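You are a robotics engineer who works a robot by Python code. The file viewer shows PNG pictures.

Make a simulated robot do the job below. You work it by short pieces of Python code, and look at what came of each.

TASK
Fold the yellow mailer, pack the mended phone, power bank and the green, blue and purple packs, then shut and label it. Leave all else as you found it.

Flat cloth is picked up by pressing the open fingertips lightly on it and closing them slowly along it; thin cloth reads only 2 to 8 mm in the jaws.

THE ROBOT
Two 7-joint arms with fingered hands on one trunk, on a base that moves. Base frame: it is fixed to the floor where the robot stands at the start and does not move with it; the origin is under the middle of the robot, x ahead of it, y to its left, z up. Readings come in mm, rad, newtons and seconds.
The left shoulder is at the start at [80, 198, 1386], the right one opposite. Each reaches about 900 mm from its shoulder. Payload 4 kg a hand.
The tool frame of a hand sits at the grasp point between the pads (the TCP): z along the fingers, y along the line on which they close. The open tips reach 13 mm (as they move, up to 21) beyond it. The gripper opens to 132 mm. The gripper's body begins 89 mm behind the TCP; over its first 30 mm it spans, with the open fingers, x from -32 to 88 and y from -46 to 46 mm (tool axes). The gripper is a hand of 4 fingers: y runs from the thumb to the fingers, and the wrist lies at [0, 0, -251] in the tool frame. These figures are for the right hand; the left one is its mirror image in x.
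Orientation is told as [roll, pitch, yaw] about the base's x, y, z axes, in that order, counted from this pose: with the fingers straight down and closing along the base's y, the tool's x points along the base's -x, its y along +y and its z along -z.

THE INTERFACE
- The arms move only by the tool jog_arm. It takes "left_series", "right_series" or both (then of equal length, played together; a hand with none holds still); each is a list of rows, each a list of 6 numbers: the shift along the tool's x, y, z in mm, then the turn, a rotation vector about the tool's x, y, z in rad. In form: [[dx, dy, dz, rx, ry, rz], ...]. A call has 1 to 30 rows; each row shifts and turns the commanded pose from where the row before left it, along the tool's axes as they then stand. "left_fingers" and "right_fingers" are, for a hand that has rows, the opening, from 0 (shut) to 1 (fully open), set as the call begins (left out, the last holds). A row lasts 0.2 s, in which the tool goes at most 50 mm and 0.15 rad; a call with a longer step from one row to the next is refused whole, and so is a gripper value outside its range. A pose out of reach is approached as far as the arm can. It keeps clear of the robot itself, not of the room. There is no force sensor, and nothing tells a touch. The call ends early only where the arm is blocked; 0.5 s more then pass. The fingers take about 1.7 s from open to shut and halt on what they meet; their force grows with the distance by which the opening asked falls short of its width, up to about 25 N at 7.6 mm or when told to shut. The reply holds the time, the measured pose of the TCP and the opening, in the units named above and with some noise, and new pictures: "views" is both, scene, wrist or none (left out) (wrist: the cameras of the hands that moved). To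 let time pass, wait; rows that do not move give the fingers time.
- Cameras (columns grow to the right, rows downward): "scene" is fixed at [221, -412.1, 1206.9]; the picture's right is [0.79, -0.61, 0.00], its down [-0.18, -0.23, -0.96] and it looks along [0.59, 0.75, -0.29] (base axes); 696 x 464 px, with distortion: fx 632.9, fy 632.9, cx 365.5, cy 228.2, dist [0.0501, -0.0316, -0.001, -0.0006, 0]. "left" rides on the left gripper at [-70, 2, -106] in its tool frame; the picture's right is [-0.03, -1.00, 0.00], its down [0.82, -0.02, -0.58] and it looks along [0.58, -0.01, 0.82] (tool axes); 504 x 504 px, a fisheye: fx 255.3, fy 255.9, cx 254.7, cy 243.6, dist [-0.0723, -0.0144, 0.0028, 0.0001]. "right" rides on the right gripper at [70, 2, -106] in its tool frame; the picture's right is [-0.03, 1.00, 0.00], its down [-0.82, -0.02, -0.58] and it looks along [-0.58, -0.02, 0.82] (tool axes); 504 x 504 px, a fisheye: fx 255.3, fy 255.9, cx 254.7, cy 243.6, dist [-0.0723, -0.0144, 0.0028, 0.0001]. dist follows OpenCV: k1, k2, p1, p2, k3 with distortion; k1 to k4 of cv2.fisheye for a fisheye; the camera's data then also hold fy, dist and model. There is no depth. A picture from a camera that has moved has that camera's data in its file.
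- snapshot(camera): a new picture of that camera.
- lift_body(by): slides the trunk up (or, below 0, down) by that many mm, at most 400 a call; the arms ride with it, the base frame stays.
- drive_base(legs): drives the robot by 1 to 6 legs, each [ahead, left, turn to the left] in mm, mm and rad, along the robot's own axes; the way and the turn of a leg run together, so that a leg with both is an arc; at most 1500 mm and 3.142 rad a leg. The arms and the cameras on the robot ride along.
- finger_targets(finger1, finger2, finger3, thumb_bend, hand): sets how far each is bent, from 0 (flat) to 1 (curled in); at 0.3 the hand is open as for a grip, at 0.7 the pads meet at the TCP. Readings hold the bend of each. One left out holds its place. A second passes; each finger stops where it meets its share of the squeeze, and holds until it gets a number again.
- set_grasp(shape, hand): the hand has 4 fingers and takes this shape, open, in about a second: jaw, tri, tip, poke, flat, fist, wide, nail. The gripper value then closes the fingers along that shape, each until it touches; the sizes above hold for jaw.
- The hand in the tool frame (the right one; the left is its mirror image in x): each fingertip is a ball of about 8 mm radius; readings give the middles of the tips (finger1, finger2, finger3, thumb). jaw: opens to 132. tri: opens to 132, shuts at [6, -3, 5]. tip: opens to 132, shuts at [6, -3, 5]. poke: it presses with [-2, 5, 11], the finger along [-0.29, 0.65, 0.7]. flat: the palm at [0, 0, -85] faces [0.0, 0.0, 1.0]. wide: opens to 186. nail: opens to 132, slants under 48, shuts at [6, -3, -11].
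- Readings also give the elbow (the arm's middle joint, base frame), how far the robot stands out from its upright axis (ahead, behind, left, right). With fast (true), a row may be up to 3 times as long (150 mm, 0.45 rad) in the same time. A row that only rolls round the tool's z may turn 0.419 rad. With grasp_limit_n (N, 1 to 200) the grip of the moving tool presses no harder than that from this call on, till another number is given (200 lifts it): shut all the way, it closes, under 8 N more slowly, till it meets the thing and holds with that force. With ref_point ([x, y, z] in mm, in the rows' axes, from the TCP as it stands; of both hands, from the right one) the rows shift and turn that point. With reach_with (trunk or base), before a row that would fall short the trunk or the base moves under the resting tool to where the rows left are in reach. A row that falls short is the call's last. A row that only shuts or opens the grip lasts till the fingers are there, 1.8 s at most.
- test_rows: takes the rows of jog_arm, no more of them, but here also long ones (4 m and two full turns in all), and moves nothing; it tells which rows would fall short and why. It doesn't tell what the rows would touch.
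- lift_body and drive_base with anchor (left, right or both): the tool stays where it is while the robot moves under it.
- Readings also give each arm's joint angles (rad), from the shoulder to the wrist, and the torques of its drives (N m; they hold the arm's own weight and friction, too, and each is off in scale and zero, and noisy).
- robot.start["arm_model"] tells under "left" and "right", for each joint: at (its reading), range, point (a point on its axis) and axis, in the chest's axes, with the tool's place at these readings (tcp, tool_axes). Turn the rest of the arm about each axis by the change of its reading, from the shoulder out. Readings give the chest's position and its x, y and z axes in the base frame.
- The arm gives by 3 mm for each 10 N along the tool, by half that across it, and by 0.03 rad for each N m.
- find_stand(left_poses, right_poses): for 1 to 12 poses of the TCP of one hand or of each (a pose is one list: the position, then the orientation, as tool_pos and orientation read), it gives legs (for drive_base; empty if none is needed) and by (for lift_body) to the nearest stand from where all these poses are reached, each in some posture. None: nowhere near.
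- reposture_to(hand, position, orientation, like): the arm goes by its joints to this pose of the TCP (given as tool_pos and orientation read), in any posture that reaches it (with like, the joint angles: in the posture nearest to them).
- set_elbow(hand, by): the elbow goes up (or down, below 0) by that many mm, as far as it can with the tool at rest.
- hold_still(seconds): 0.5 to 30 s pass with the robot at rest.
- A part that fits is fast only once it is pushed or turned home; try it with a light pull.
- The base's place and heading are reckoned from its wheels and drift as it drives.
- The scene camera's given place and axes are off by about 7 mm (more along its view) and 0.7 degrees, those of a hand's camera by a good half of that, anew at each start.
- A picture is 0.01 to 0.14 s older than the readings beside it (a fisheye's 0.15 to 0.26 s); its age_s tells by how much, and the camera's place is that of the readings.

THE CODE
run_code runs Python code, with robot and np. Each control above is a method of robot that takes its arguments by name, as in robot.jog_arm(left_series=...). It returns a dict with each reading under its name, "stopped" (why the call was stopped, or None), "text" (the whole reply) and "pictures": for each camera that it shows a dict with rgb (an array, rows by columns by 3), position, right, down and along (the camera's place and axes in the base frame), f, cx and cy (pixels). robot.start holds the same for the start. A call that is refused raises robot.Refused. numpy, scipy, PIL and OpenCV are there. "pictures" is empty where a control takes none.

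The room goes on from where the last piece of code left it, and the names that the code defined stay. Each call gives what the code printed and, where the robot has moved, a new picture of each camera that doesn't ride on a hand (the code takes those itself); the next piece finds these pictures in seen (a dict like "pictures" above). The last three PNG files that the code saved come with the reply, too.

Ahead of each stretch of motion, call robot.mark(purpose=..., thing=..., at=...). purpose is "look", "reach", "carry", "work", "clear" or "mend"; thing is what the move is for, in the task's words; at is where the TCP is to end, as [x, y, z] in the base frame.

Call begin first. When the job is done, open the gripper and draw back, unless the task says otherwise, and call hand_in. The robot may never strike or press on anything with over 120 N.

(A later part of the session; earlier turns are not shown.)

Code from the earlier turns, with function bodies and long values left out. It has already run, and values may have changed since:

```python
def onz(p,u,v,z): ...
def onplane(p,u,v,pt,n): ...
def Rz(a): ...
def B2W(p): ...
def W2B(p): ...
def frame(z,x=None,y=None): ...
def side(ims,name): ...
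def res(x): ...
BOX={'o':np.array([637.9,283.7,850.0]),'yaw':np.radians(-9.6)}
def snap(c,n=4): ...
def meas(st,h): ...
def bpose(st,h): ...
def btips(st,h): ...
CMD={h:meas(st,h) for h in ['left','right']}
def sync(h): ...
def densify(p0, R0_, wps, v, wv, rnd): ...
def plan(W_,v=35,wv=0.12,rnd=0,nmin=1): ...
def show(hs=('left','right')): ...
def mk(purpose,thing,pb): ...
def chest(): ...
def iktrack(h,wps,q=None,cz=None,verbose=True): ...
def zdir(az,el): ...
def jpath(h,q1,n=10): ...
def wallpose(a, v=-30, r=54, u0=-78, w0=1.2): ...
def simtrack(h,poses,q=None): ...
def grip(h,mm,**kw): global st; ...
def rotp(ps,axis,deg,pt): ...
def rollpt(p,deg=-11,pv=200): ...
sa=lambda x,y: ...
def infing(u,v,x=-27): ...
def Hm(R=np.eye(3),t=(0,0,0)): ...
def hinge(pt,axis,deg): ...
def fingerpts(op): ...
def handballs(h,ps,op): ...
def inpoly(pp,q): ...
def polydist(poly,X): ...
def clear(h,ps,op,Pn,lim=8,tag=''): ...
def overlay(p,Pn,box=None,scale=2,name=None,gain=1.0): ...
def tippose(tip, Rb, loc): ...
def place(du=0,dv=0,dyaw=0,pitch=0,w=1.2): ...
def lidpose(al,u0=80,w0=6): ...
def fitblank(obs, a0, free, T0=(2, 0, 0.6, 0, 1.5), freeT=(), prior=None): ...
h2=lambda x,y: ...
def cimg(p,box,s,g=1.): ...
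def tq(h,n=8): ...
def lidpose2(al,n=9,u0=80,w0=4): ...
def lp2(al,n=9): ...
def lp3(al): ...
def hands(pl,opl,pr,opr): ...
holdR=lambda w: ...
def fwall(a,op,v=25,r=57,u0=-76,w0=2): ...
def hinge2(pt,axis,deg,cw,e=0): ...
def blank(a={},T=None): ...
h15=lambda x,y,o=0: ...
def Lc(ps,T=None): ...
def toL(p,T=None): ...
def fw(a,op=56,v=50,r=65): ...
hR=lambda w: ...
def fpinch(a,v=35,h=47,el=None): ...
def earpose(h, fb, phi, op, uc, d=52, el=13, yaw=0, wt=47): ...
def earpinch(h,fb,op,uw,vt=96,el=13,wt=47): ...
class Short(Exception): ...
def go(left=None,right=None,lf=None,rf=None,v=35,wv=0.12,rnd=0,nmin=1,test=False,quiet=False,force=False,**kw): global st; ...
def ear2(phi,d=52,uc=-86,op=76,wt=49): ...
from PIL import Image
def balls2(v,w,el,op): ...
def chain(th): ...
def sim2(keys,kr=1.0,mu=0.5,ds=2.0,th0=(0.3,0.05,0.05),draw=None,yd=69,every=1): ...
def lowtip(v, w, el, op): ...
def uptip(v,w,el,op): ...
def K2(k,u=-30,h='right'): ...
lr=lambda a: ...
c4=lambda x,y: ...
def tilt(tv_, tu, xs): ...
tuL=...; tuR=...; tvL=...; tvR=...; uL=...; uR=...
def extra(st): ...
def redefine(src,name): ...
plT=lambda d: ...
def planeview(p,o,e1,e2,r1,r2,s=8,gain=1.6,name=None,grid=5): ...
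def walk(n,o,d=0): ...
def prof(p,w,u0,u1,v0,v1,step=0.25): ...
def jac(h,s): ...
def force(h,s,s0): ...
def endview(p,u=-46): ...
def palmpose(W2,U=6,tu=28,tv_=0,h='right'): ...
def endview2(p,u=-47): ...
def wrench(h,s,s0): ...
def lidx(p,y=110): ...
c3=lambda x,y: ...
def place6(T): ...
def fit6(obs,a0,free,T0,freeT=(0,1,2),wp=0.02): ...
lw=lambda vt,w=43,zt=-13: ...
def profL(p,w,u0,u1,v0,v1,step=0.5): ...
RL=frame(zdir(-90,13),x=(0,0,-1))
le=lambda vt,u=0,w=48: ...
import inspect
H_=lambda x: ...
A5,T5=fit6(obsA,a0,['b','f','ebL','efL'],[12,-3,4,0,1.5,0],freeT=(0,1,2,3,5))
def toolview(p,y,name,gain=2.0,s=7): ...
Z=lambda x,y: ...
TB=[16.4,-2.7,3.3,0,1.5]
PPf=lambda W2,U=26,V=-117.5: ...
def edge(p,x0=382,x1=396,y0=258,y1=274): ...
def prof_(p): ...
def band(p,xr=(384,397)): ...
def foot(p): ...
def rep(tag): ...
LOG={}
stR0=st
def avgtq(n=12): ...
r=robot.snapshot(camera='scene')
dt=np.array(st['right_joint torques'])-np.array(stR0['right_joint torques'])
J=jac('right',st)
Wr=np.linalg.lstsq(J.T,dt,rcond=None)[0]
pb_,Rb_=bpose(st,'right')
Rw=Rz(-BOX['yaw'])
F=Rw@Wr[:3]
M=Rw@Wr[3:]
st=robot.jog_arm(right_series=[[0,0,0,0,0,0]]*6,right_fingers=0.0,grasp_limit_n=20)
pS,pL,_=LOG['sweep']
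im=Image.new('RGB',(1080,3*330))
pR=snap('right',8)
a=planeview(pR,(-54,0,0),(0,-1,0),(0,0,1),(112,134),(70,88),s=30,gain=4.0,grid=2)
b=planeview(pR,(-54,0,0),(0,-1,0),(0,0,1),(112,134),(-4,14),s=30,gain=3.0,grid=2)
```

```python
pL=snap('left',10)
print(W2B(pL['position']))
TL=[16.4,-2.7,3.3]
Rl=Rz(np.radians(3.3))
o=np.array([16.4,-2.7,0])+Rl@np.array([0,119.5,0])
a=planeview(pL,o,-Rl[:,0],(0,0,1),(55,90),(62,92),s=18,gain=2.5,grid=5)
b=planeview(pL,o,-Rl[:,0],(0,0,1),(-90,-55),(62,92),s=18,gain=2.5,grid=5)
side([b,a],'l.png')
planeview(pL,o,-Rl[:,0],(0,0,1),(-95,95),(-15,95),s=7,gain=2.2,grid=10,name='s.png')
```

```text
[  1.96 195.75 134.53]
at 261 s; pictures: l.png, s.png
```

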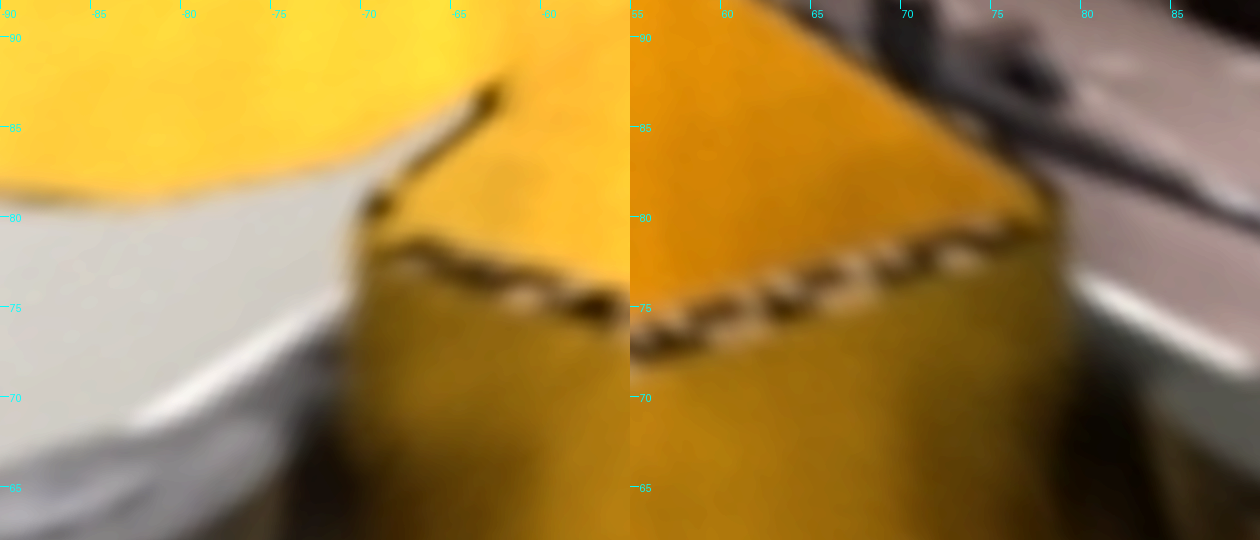

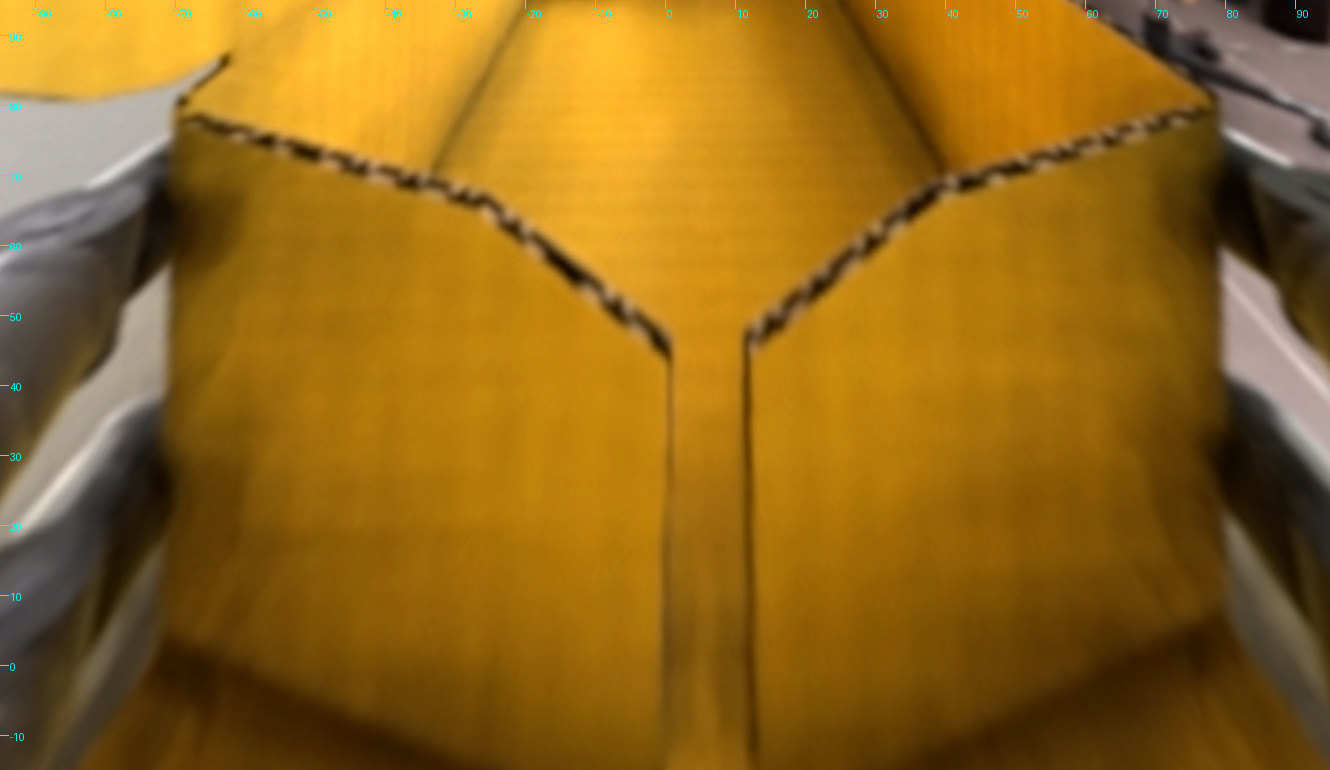

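```python
PV=lambda W,U=8,V=-118,tu=28:Lc(((U,V,W),tilt(0,tu,-1)))
mk('work','yellow mailer (lock right inner wall)',PV(40)[0])
go(right=[PPf(38),PV(48)],rf=34,v=14,wv=0.08,tol=45,quiet=True,grasp_limit_n=200); stR0=st
def endv(p,name=None,r2=(68,92)):
    Rl=Rz(np.radians(TB[2])); o=np.array([TB[0],TB[1],0])+Rl@np.array([-73.5,0,0])
    return planeview(p,o,-Rl[:,1],(0,0,1),(106,130),r2,s=20,gain=3.5,grid=2,name=name)
e0=endv(snap('right',6))
st=robot.jog_arm(right_series=[[0,0,0,0,0,0]]*5,right_fingers=0.0); rep('v0'); print(btips(st,'right').round(1))
pR=snap('right',6); e1=endv(pR)
side([e0,e1],'e.png')
Image.fromarray(np.clip(pR['rgb']*2.2,0,255).astype(np.uint8)).resize((1008,1008),Image.LANCZOS).save('r.png')
```

```text
v0 tcp [  29.7 -121.1   47.8] F [ 2.1  3.4 -1.1] w 8.1 band (array([-2.82]), 0.0) foot [np.float64(128.53), np.float64(130.33)] []
[[  13.8 -111.    37.9]
 [  46.8 -108.2   52.6]
 [  47.9 -127.    53.5]
 [  16.  -128.4   35.4]]
at 266 s; pictures: scene, e.png, r.png
```

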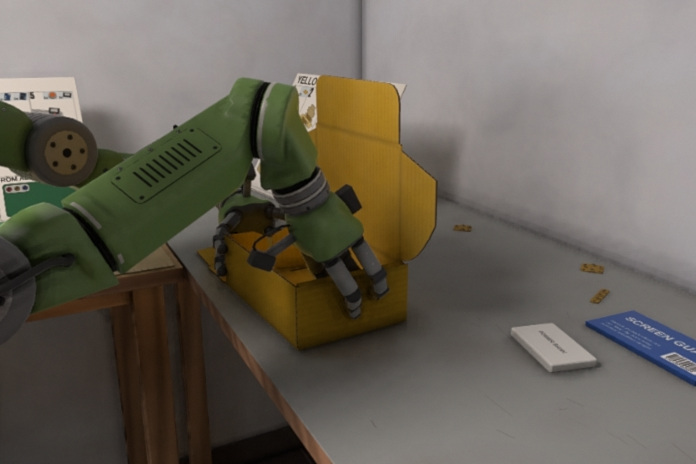

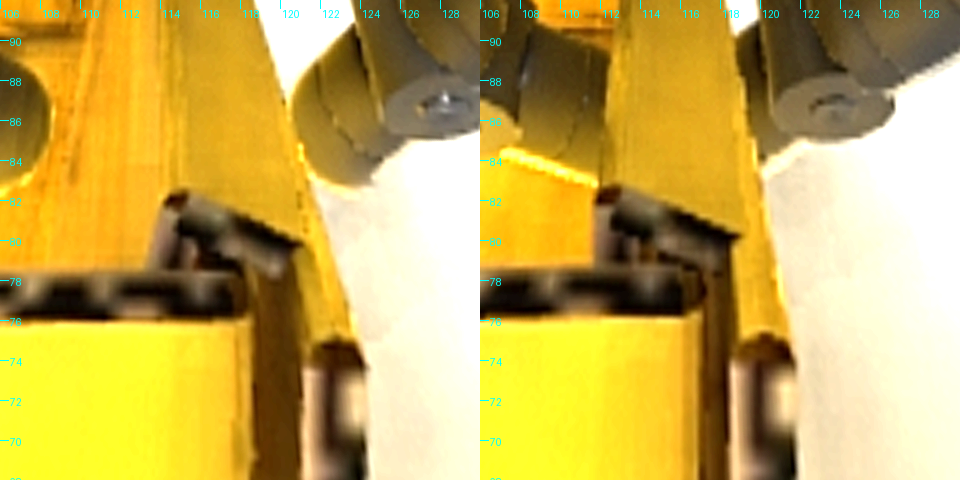

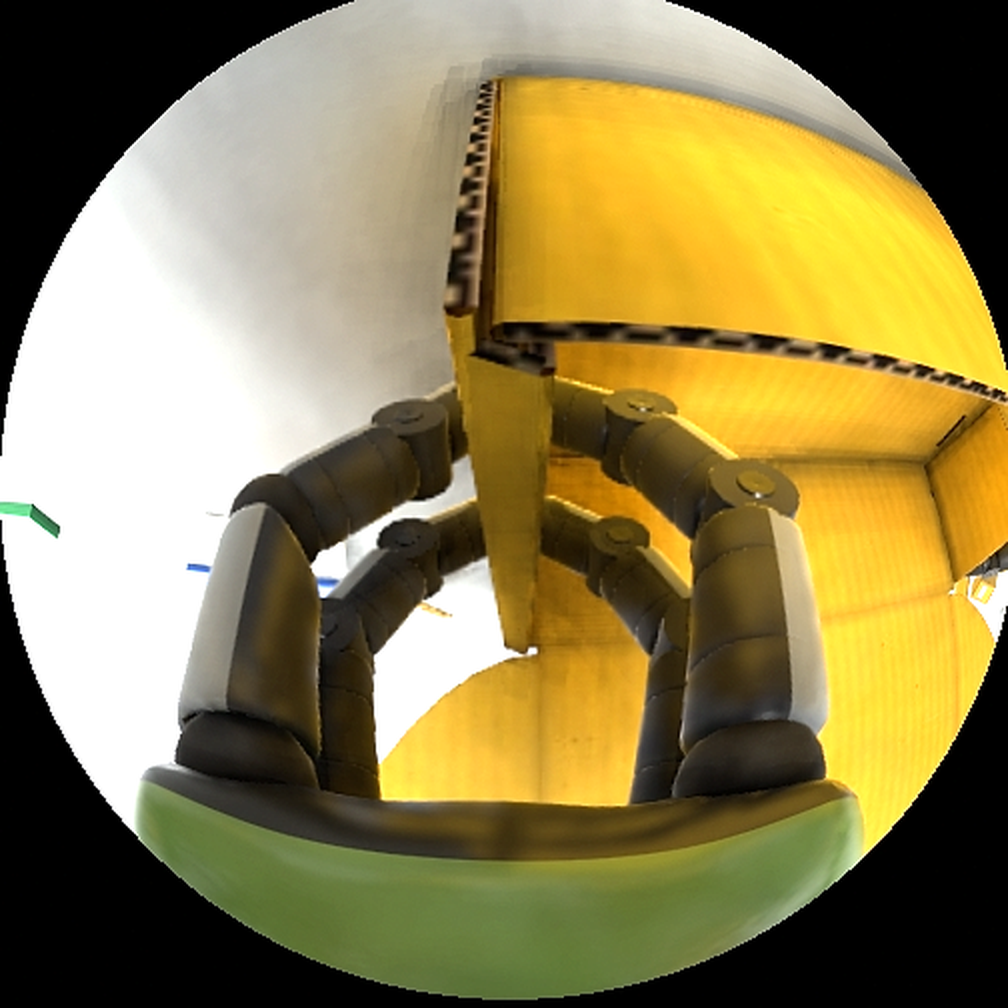

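```python
es=[e1]
for W in (28,8):
    go(right=[PV(W)],v=8,tol=50,quiet=True); rep('v%d'%W); print(btips(st,'right').round(1))
    pR=snap('right',6); es.append(endv(pR))
side(es,'e.png')
Image.fromarray(np.clip(pR['rgb']*2.2,0,255).astype(np.uint8)).resize((1008,1008),Image.LANCZOS).save('r.png')
```

```text
v28 tcp [  30.3 -120.3   45.8] F [  6.2   6.5 -28.6] w 9.1 band (array([-1.6]), 0.0) foot [np.float64(129.94), np.float64(131.85)] []
[[  14.5 -110.1   35.6]
 [  46.8 -106.6   52. ]
 [  48.3 -126.2   51.8]
 [  16.9 -127.5   33.1]]
v8 tcp [  31.2 -120.    44.2] F [  6.4   8.2 -57.1] w 11.8 band (array([-1.65]), 0.0) foot [np.float64(131.03), np.float64(132.8)] []
[[  15.2 -110.3   35.3]
 [  47.4 -107.9   50.6]
 [  48.1 -126.3   51.3]
 [  17.2 -127.2   32.5]]
at 267 s; pictures: scene, e.png, r.png
```

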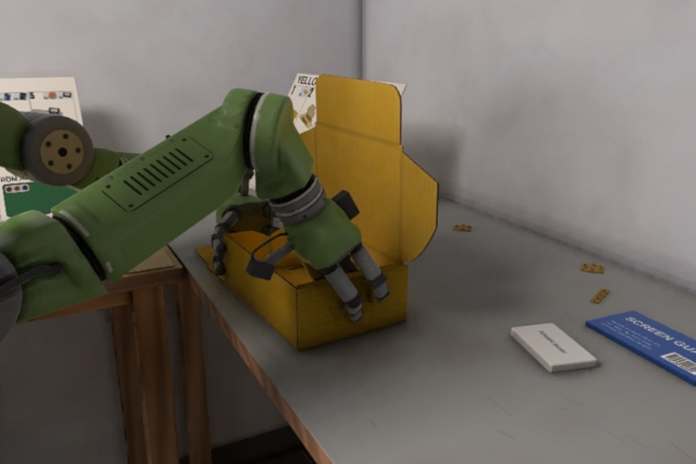

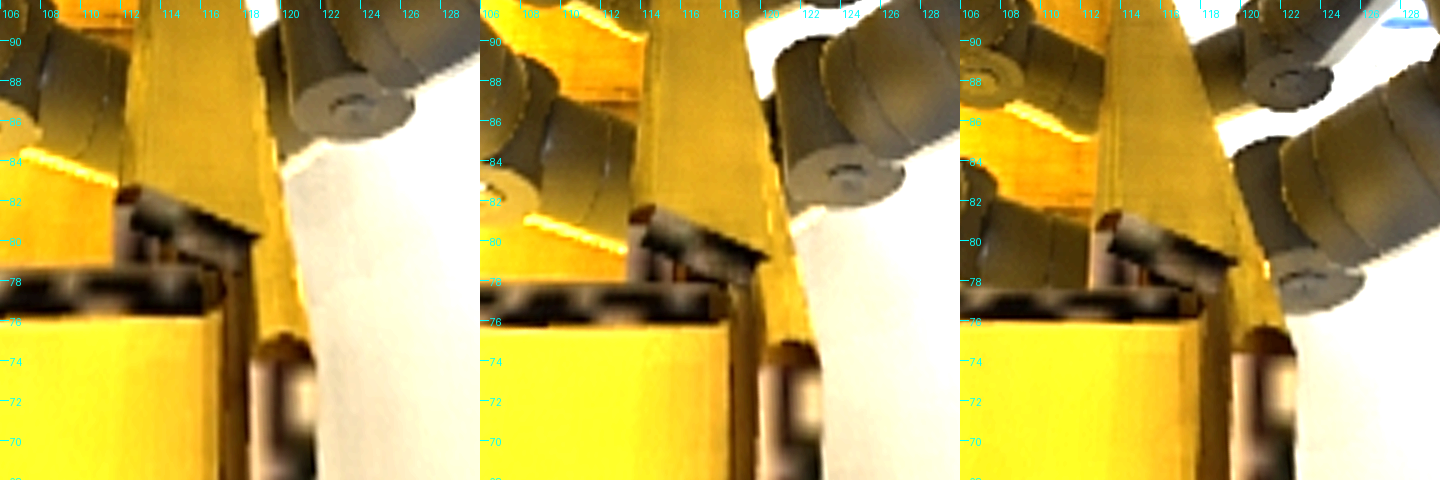

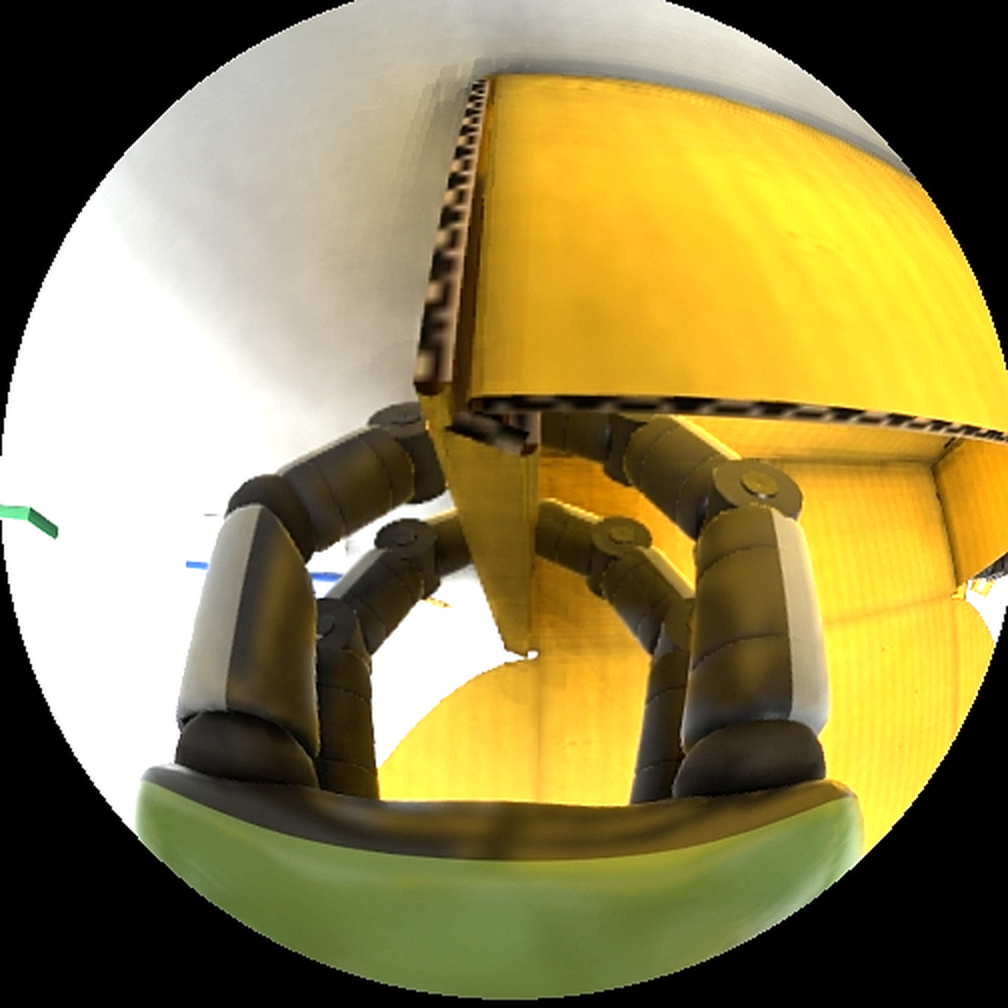

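```python
mk('work','yellow mailer (lock right inner wall)',PV(46)[0])
go(right=[PV(46)],v=16,tol=50,quiet=True)
st=robot.jog_arm(left_series=[[0,0,0,0,0,0]]*4,right_series=[[0,0,0,0,0,0]]*4,left_fingers=163/186,right_fingers=22/132); stR0=st
show(); rep('e0')
pR=snap('right',6); e0=endv(pR)
side([e1,e0],'e.png')
Image.fromarray(np.clip(pR['rgb']*2.2,0,255).astype(np.uint8)).resize((1008,1008),Image.LANCZOS).save('r.png')
Image.fromarray(np.clip(LOG['e0'][1]['rgb']*2.0,0,255).astype(np.uint8)).resize((1008,1008),Image.LANCZOS).save('l.png')
```

```text
left tcp [  6.1 108.9  43.6] z [ 0.06 -0.97 -0.23] x [-0.02  0.23 -0.97] err [-1.   1.1  1.3] 0.007 w 160.8 q [ 0.44 -0.09  1.02  0.43  2.15 -2.38  0.6 ]
right tcp [  29.7 -117.6   48.4] z [ 0.47  0.03 -0.88] x [-0.88 -0.05 -0.47] err [-1.5  2.5  2.4] 0.005 w 20.3 q [-0.3  -0.54  1.15  1.4   0.47 -1.84 -0.77]
t 270.7 chest [157.3, 338.9, 1289.7] stopped None
e0 tcp [  29.7 -117.6   48.4] F [0. 0. 0.] w 20.3 band (array([-0.88]), 0.0) foot [np.float64(132.2), np.float64(134.14)] []
at 271 s; pictures: scene, e.png, r.png, l.png
```

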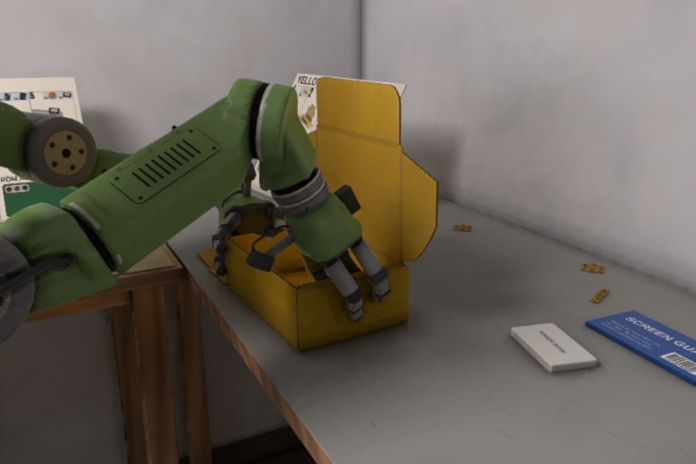

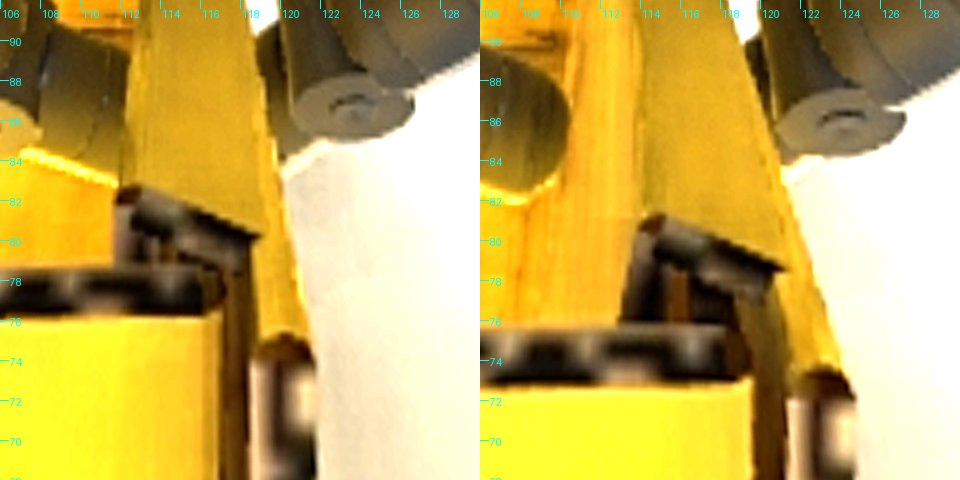

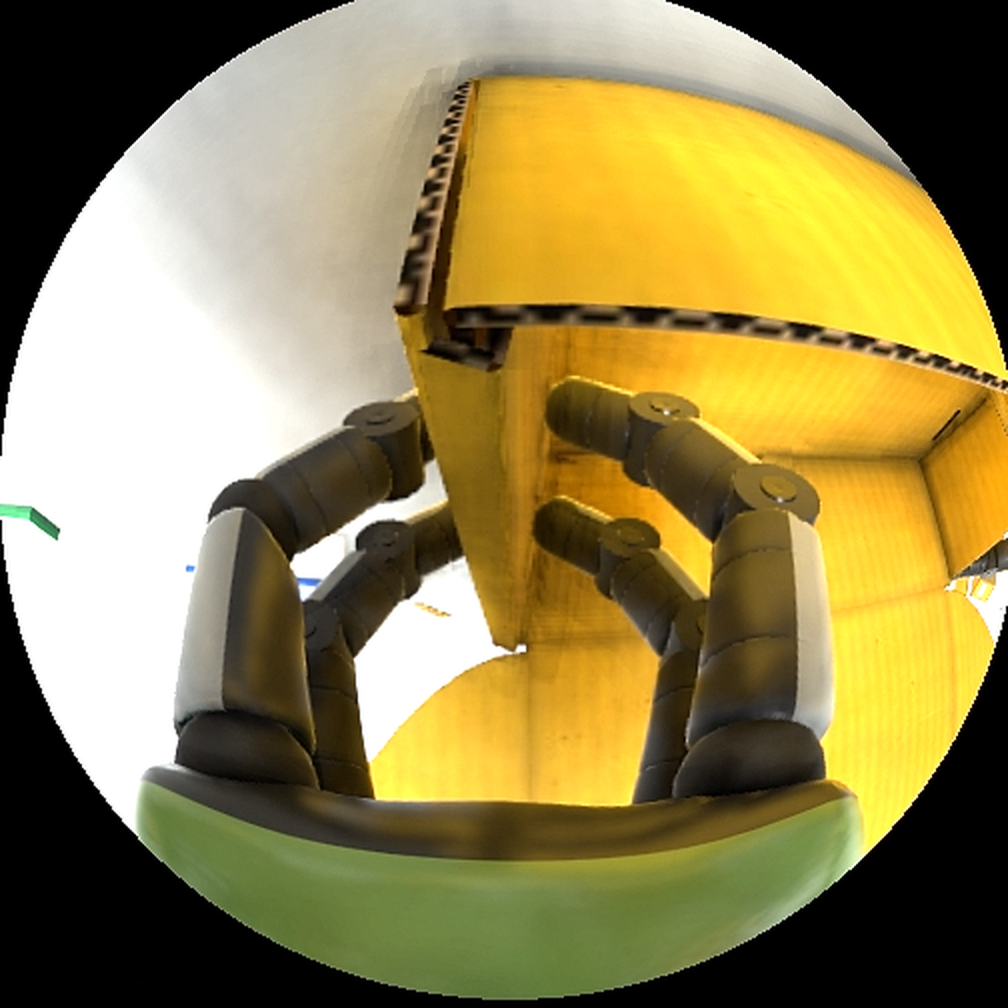

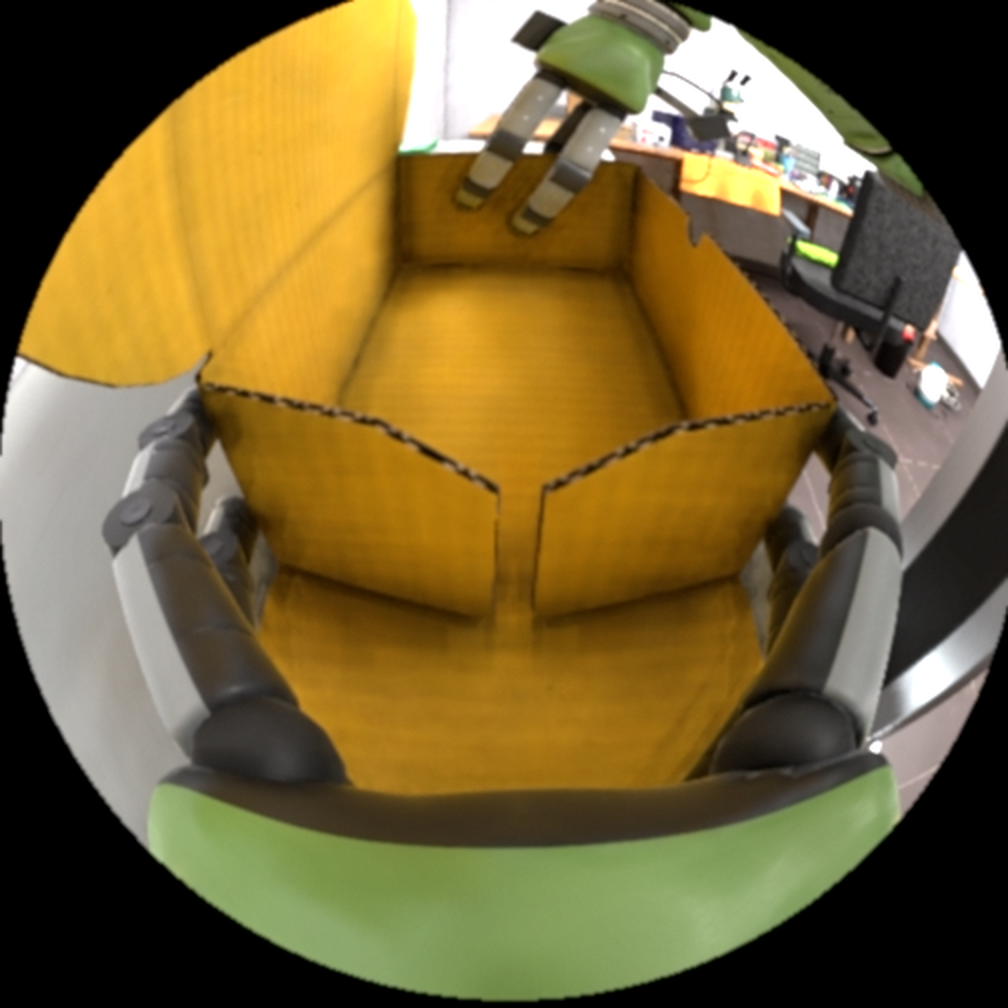

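```python
st=robot.jog_arm(right_series=[[0,0,0,0,0,0]]*4,right_fingers=0.0); rep('w0'); stR0=st
pR=snap('right',6); es=[endv(pR)]
for W in (26,8):
    go(right=[PV(W)],v=8,tol=50,quiet=True); rep('w%d'%W); print(btips(st,'right').round(1))
    pR=snap('right',6); es.append(endv(pR))
side(es,'e.png')
Image.fromarray(np.clip(pR['rgb']*2.2,0,255).astype(np.uint8)).resize((1008,1008),Image.LANCZOS).save('r.png')
im=Image.new('RGB',(1080,2*650))
for i,t_ in enumerate(('w0','w8')): im.paste(Image.fromarray(np.clip(LOG[t_][1]['rgb']*2.6,0,255).astype(np.uint8)).crop((190,70,325,150)).resize((1080,640),Image.BICUBIC),(0,650*i))
im.save('l.png')
```

```text
w0 tcp [  29.8 -117.6   47.9] F [ 3.3 -0.2 -0.5] w 15.2 band (array([-2.81]), 0.0) foot [np.float64(129.15), np.float64(131.33)] []
w26 tcp [  31.5 -119.3   46.3] F [ -0.1   3.7 -26. ] w 16.5 band (array([-1.68,  1.54]), 3.23) foot [np.float64(130.91), np.float64(133.03)] []
[[  15.3 -110.3   37.4]
 [  47.8 -108.3   53.2]
 [  48.  -126.9   53.6]
 [  17.4 -127.7   36.2]]
w8 tcp [  30.4 -118.5   43.2] F [  2.4   4.6 -52.2] w 18.7 band (array([-1.45]), 0.0) foot [np.float64(131.78), np.float64(133.72)] []
[[  13.3 -109.5   34.8]
 [  46.5 -107.5   50.4]
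 [  46.8 -126.1   50.7]
 [  14.9 -126.3   33.8]]
at 274 s; pictures: scene, e.png, r.png, l.png
```

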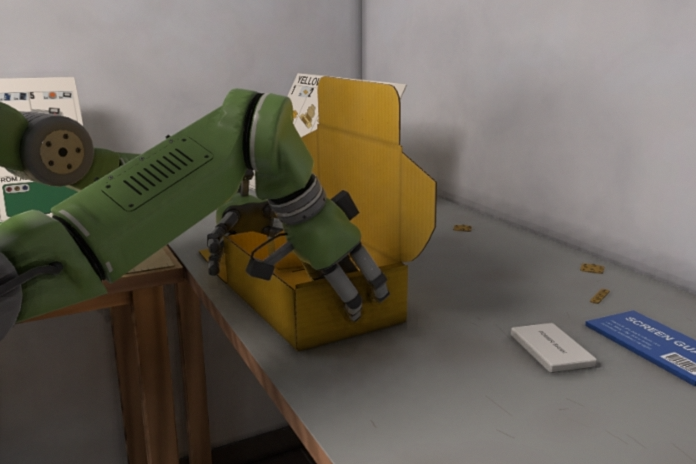

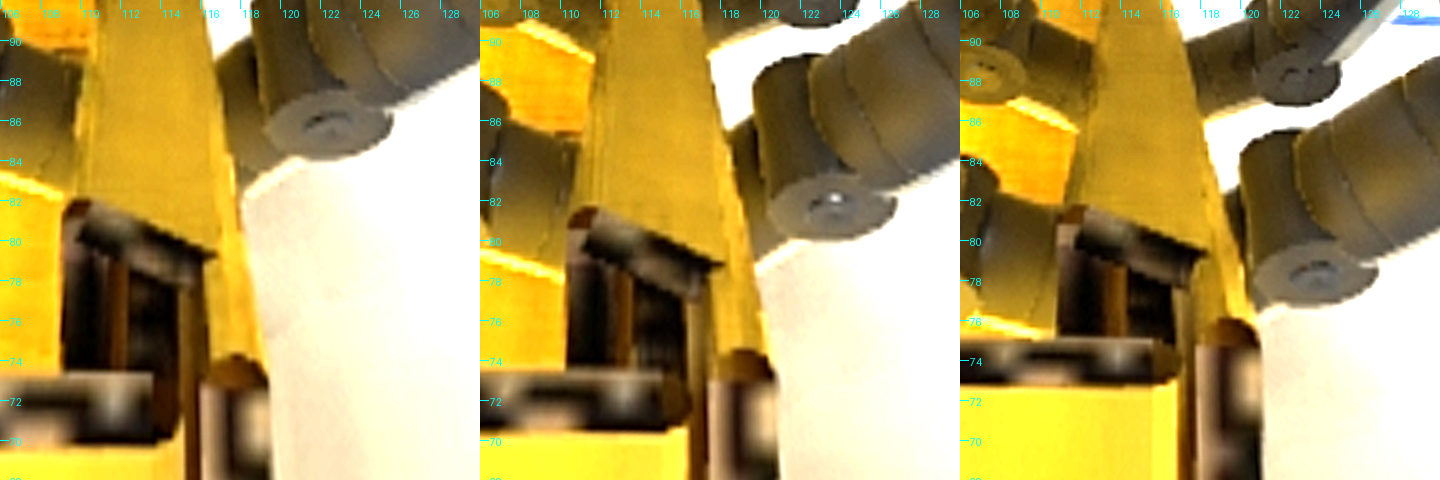

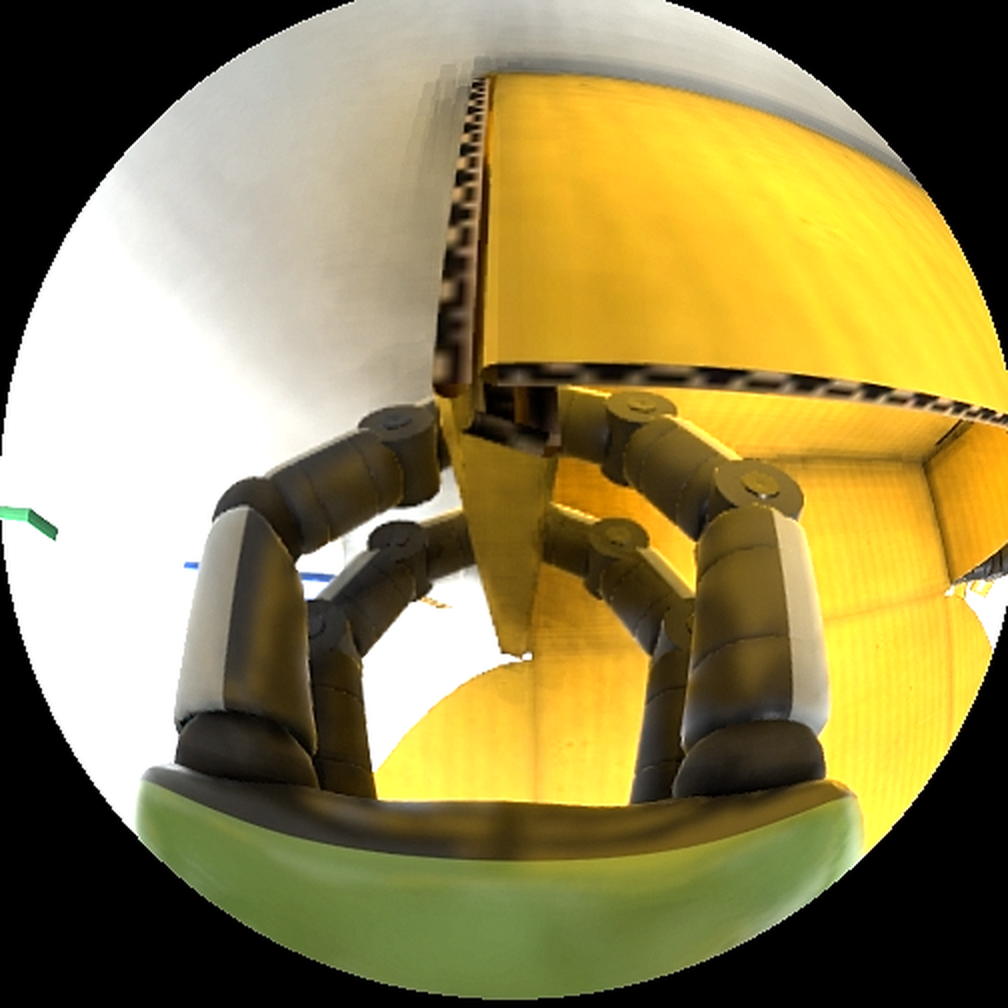

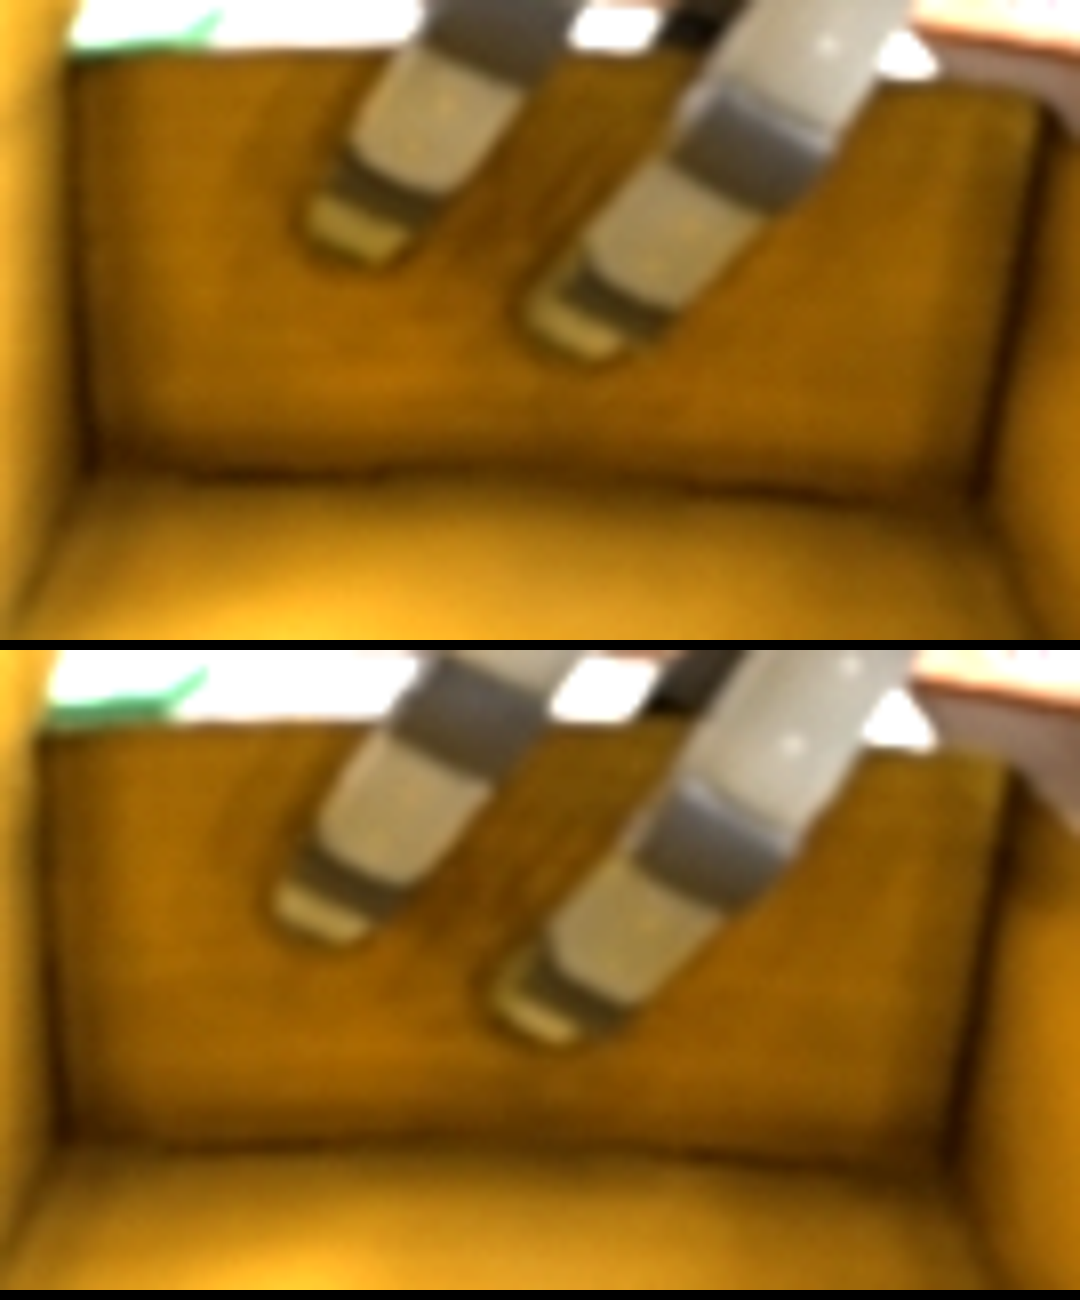

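```python
for k_,v_ in list(globals().items()):
    if isinstance(v_,dict) and 'rgb' in v_ and v_.get('model')=='fisheye':
        print(k_,W2B(v_['position']).round(),(Rz(-BOX['yaw'])@np.array(v_['along'])).round(2))
print(uL,tvL,tuL,uR,tvR,tuR,plT)
```

```text
R0 [-343. -310.  270.] [ 0.57  0.08 -0.82]
L0 [-239.   80.  250.] [-0.57 -0.11 -0.82]
pR [ -84. -123.  100.] [ 0.91  0.05 -0.42]
R1 [-238.    8.  271.] [ 0.57 -0.02 -0.82]
L1 [-65. 374. 249.] [-0.58 -0.01 -0.82]
pL [  2. 196. 135.] [ 0.03 -0.66 -0.75]
R2 [ 147. -355.  206.] [-0.26  0.89 -0.38]
La [-88. -34. 154.] [ 0.18  0.58 -0.79]
Ra [  65. -191.  140.] [-0.01  0.67 -0.75]
Lb [-233. -100.   45.] [ 0.79  0.58 -0.22]
pRa [ -91. -141.  114.] [ 0.67  0.18 -0.72]
pRb [ -92. -138.  115.] [ 0.67  0.18 -0.72]
pRc [ -93. -139.  113.] [ 0.67  0.18 -0.72]
pRd [ -93. -138.  117.] [ 0.67  0.18 -0.72]
pRe [ -91. -139.  128.] [ 0.64  0.18 -0.75]
pL_a [  3. 198. 134.] [ 0.03 -0.67 -0.75]
pR_a [ -85. -100.  101.] [ 0.87 -0.1  -0.47]
pL2 [  2. 197. 136.] [ 0.03 -0.66 -0.75]
pR2 [ -84. -119.   61.] [ 0.97  0.06 -0.22]
pL3 [  1. 197. 134.] [ 0.03 -0.66 -0.75]
pL4 [  1. 197. 135.] [ 0.04 -0.66 -0.75]
pR4 [ -84. -121.   60.] [ 0.96  0.07 -0.26]
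pL1 [  3. 197. 135.] [ 0.03 -0.66 -0.75]
pR1 [ -80. -123.   64.] [ 0.98  0.06 -0.17]
pR3 [ -79. -124.   57.] [ 0.98  0.06 -0.18]
q_ [  1. 197. 134.] [ 0.03 -0.66 -0.75]
40 22 12 -35 -15 8 <function <lambda> at 0x7f1bdb46bf60>
at 274 s; pictures: none, as the robot has not moved
```

```python
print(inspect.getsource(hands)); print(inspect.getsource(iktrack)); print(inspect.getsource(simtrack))
RP=Lc(((0,0,0),tilt(10,10,1)))[1]
PLf=lambda W,U=24,V=-113,loc=(-18,33,14):Lc(tippose((U,V,W),tilt(10,10,1),loc))
PR2=PV(34,U=-12)
print(PLf(91)[0],PR2[0])
print(hands(PLf(91),50,PR2,8))
Pn=blank(dict(A5,b=91.3,f=91,ebL=80,efL=78),place6([TB[0],TB[1],TB[2],0,1.3,0]))
clear('left',PLf(91),50,{k:Pn[k] for k in ('f','b','lid','wR','tuck','wL')},lim=25)
clear('right',PR2,8,{k:Pn[k] for k in ('f','b','lid','wR','tuck','base')},lim=25)
back=Lc(tippose((0,175,56),RL,(0,0,-3)))
midL=Lc(((-10,110,165),frame(zdir(-70,48),y=(0.75,-0.5,0))))
over=Lc(((20,-30,150),tilt(16,12,1)))
for w_ in (back,midL,over,PLf(105)):
    clear('left',w_,50,Pn,lim=25); print(hands(w_,50,PR2,8))
iktrack('left',[back,midL,over,PLf(105),PLf(60)])
```

```text
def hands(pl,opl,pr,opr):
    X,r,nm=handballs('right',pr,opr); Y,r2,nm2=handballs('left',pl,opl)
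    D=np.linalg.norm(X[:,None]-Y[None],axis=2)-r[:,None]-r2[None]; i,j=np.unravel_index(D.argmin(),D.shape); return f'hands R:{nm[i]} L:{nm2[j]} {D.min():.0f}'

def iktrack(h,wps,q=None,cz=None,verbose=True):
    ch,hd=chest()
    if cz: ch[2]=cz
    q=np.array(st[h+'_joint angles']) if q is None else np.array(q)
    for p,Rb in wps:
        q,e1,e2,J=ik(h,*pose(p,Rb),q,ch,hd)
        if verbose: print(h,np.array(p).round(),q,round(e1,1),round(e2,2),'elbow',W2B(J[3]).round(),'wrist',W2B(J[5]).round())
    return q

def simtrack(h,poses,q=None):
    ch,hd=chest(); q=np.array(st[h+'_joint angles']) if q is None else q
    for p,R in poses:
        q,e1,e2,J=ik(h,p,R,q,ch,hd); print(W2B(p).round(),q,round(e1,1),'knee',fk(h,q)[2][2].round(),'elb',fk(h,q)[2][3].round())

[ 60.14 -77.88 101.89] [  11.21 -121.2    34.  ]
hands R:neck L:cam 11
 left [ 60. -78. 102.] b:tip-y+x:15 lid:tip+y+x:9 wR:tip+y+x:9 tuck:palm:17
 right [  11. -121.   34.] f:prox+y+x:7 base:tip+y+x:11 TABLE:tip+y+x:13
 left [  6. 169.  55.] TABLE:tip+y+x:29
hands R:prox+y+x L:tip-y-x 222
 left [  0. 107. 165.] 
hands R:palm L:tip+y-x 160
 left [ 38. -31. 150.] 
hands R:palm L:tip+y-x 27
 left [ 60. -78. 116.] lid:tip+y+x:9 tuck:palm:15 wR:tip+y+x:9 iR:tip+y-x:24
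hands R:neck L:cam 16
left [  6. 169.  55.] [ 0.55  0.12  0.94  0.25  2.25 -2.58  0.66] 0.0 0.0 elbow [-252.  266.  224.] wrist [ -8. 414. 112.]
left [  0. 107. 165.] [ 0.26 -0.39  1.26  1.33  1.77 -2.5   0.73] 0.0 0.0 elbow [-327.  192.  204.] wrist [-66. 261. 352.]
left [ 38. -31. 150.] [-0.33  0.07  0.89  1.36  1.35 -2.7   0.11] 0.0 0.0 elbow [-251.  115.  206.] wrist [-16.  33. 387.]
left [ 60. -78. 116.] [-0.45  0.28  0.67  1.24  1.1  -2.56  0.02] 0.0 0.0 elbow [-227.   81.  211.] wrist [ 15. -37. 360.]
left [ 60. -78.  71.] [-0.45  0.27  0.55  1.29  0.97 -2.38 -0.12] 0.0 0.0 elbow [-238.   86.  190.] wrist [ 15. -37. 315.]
at 274 s; pictures: none, as the robot has not moved
```

```python
PR2=PV(34,U=-11)
mk('work','yellow mailer (lock right inner wall)',PR2[0])
go(right=[PV(44)],v=20,tol=50,quiet=True)
cL=(W2B(CMD['left'][0]),Rz(-BOX['yaw'])@CMD['left'][1])
go(left=[cL],right=[PV(43),PR2],lf=132*140/186,rf=32,v=7,nmin=6,tol=50,grasp_limit_n=4)
stR0=st
st=robot.jog_arm(right_series=[[0,0,0,0,0,0]]*6,right_fingers=0.0,grasp_limit_n=10); rep('x0'); print(btips(st,'right').round(1))
pR=snap('right',6); e0=endv(pR,'e.png',r2=(64,92))
Image.fromarray(np.clip(pR['rgb']*2.2,0,255).astype(np.uint8)).resize((1008,1008),Image.LANCZOS).save('r.png')
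```

```text
left tcp [  5.5 107.2  43.7] z [ 0.06 -0.97 -0.23] x [-0.02  0.23 -0.97] err [-1.6 -0.6  1.4] 0.007 w 154.2 q [ 0.44 -0.09  1.02  0.43  2.15 -2.38  0.6 ]
right tcp [  12.  -120.4   35. ] z [ 0.47  0.03 -0.88] x [-0.88 -0.05 -0.47] err [-0.2  0.8  1. ] 0.007 w 33.3 q [-0.32 -0.61  1.13  1.45  0.45 -1.8  -0.77]
t 276.5 chest [156.4, 338.5, 1290.9] stopped None
x0 tcp [  12.  -122.3   34.5] F [-2.4  5.7  1.8] w 10.8 band (array([-3.]), 0.0) foot [np.float64(128.63), np.float64(130.94)] []
[[  -3.7 -107.8   23.3]
 [  28.  -107.4   40.6]
 [  29.8 -127.6   40.5]
 [  -2.6 -129.3   24.2]]
at 279 s; pictures: scene, e.png, r.png
```

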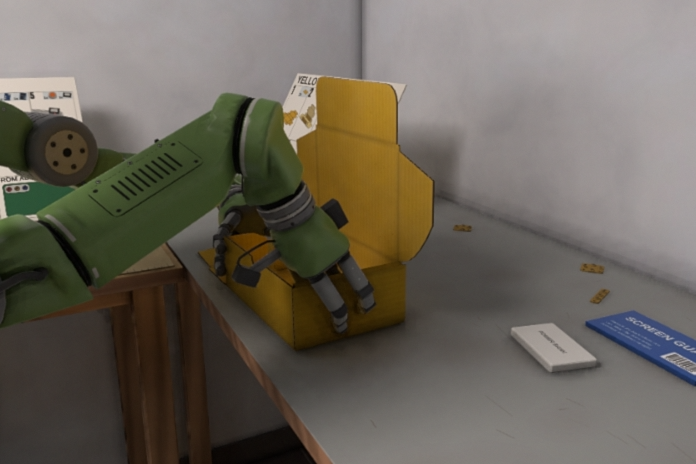

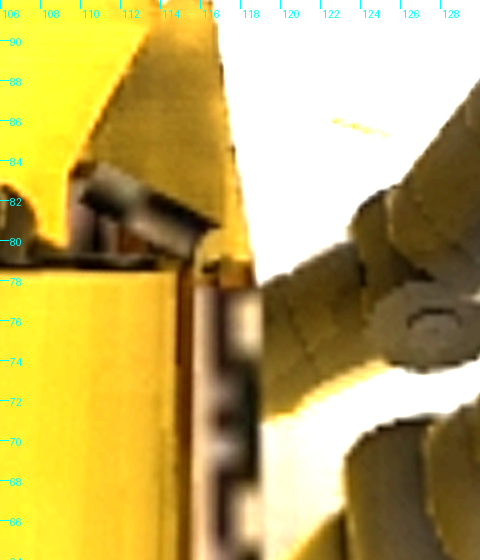

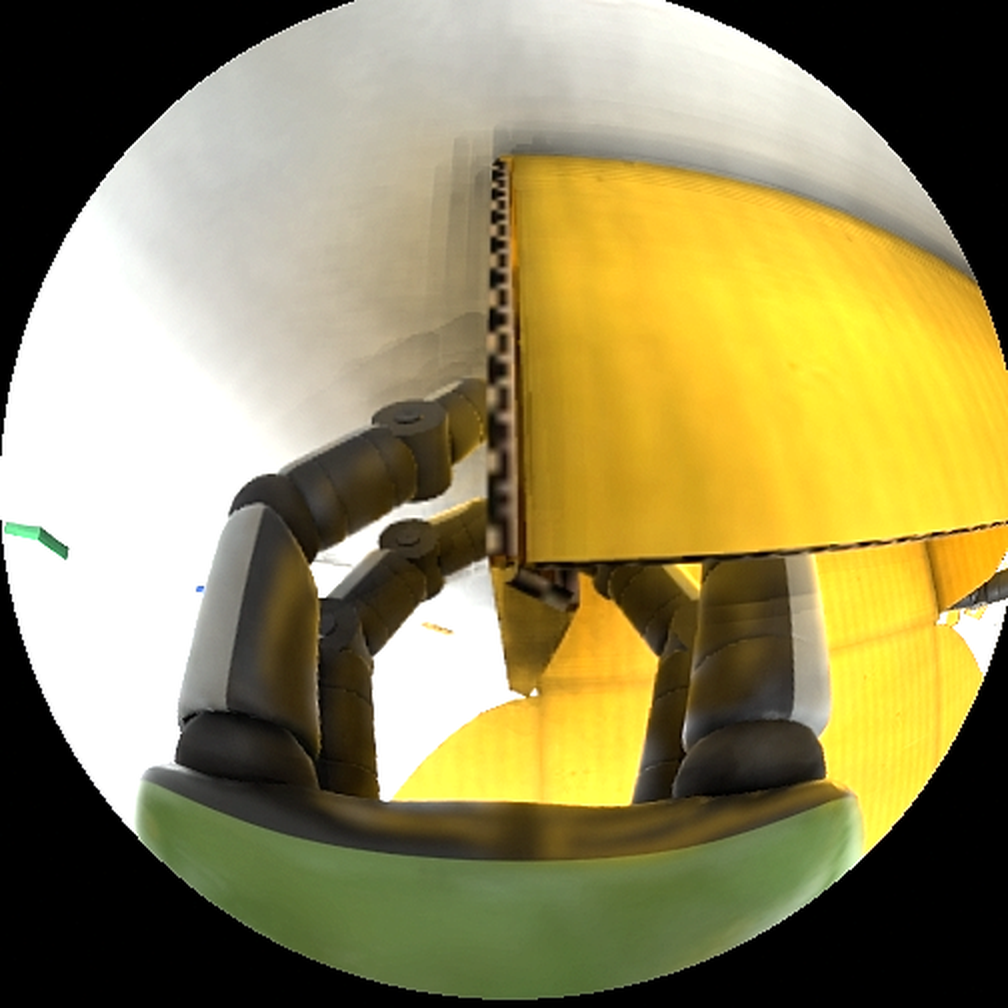

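```python
Rl=Rz(np.radians(TB[2])); o0=np.array([TB[0],TB[1],0])
def lplane(p,px,axis,val):
    n=Rl[:,axis]; X=W2B(onplane(p,px[0],px[1],B2W(o0+n*val),Rz(BOX['yaw'])@n)); return toL(X)
print(lplane(pR,(H_(570),H_(610)),0,-73.5),lplane(pR,(H_(541),H_(690)),0,74),lplane(pR,(H_(510),H_(687)),0,74))
lid0=pS=LOG['x0'][0]
mk('clear','yellow mailer (left hand lets go of the walls)',back[0])
go(left=[cL],lf=132,nmin=2,quiet=True,grasp_limit_n=200)
go(left=[back],v=30,quiet=True)
st=robot.set_grasp(shape='flat',hand='left')
print(st['left_fingertips'])
pR=snap('right',6); e1=endv(pR,r2=(64,92)); side([e0,e1],'e.png')
```

```text
[ -73.5  -110.35   83.8 ] [  74.   -106.32   81.83] [  74.   -118.24   80.4 ]
[[-17.9, 30.1, 16.1], [17.9, 12.2, 14.7], [18.1, -13.3, 14.4], [-19.3, 21.2, 4.0]]
at 282 s; pictures: scene, e.png
```

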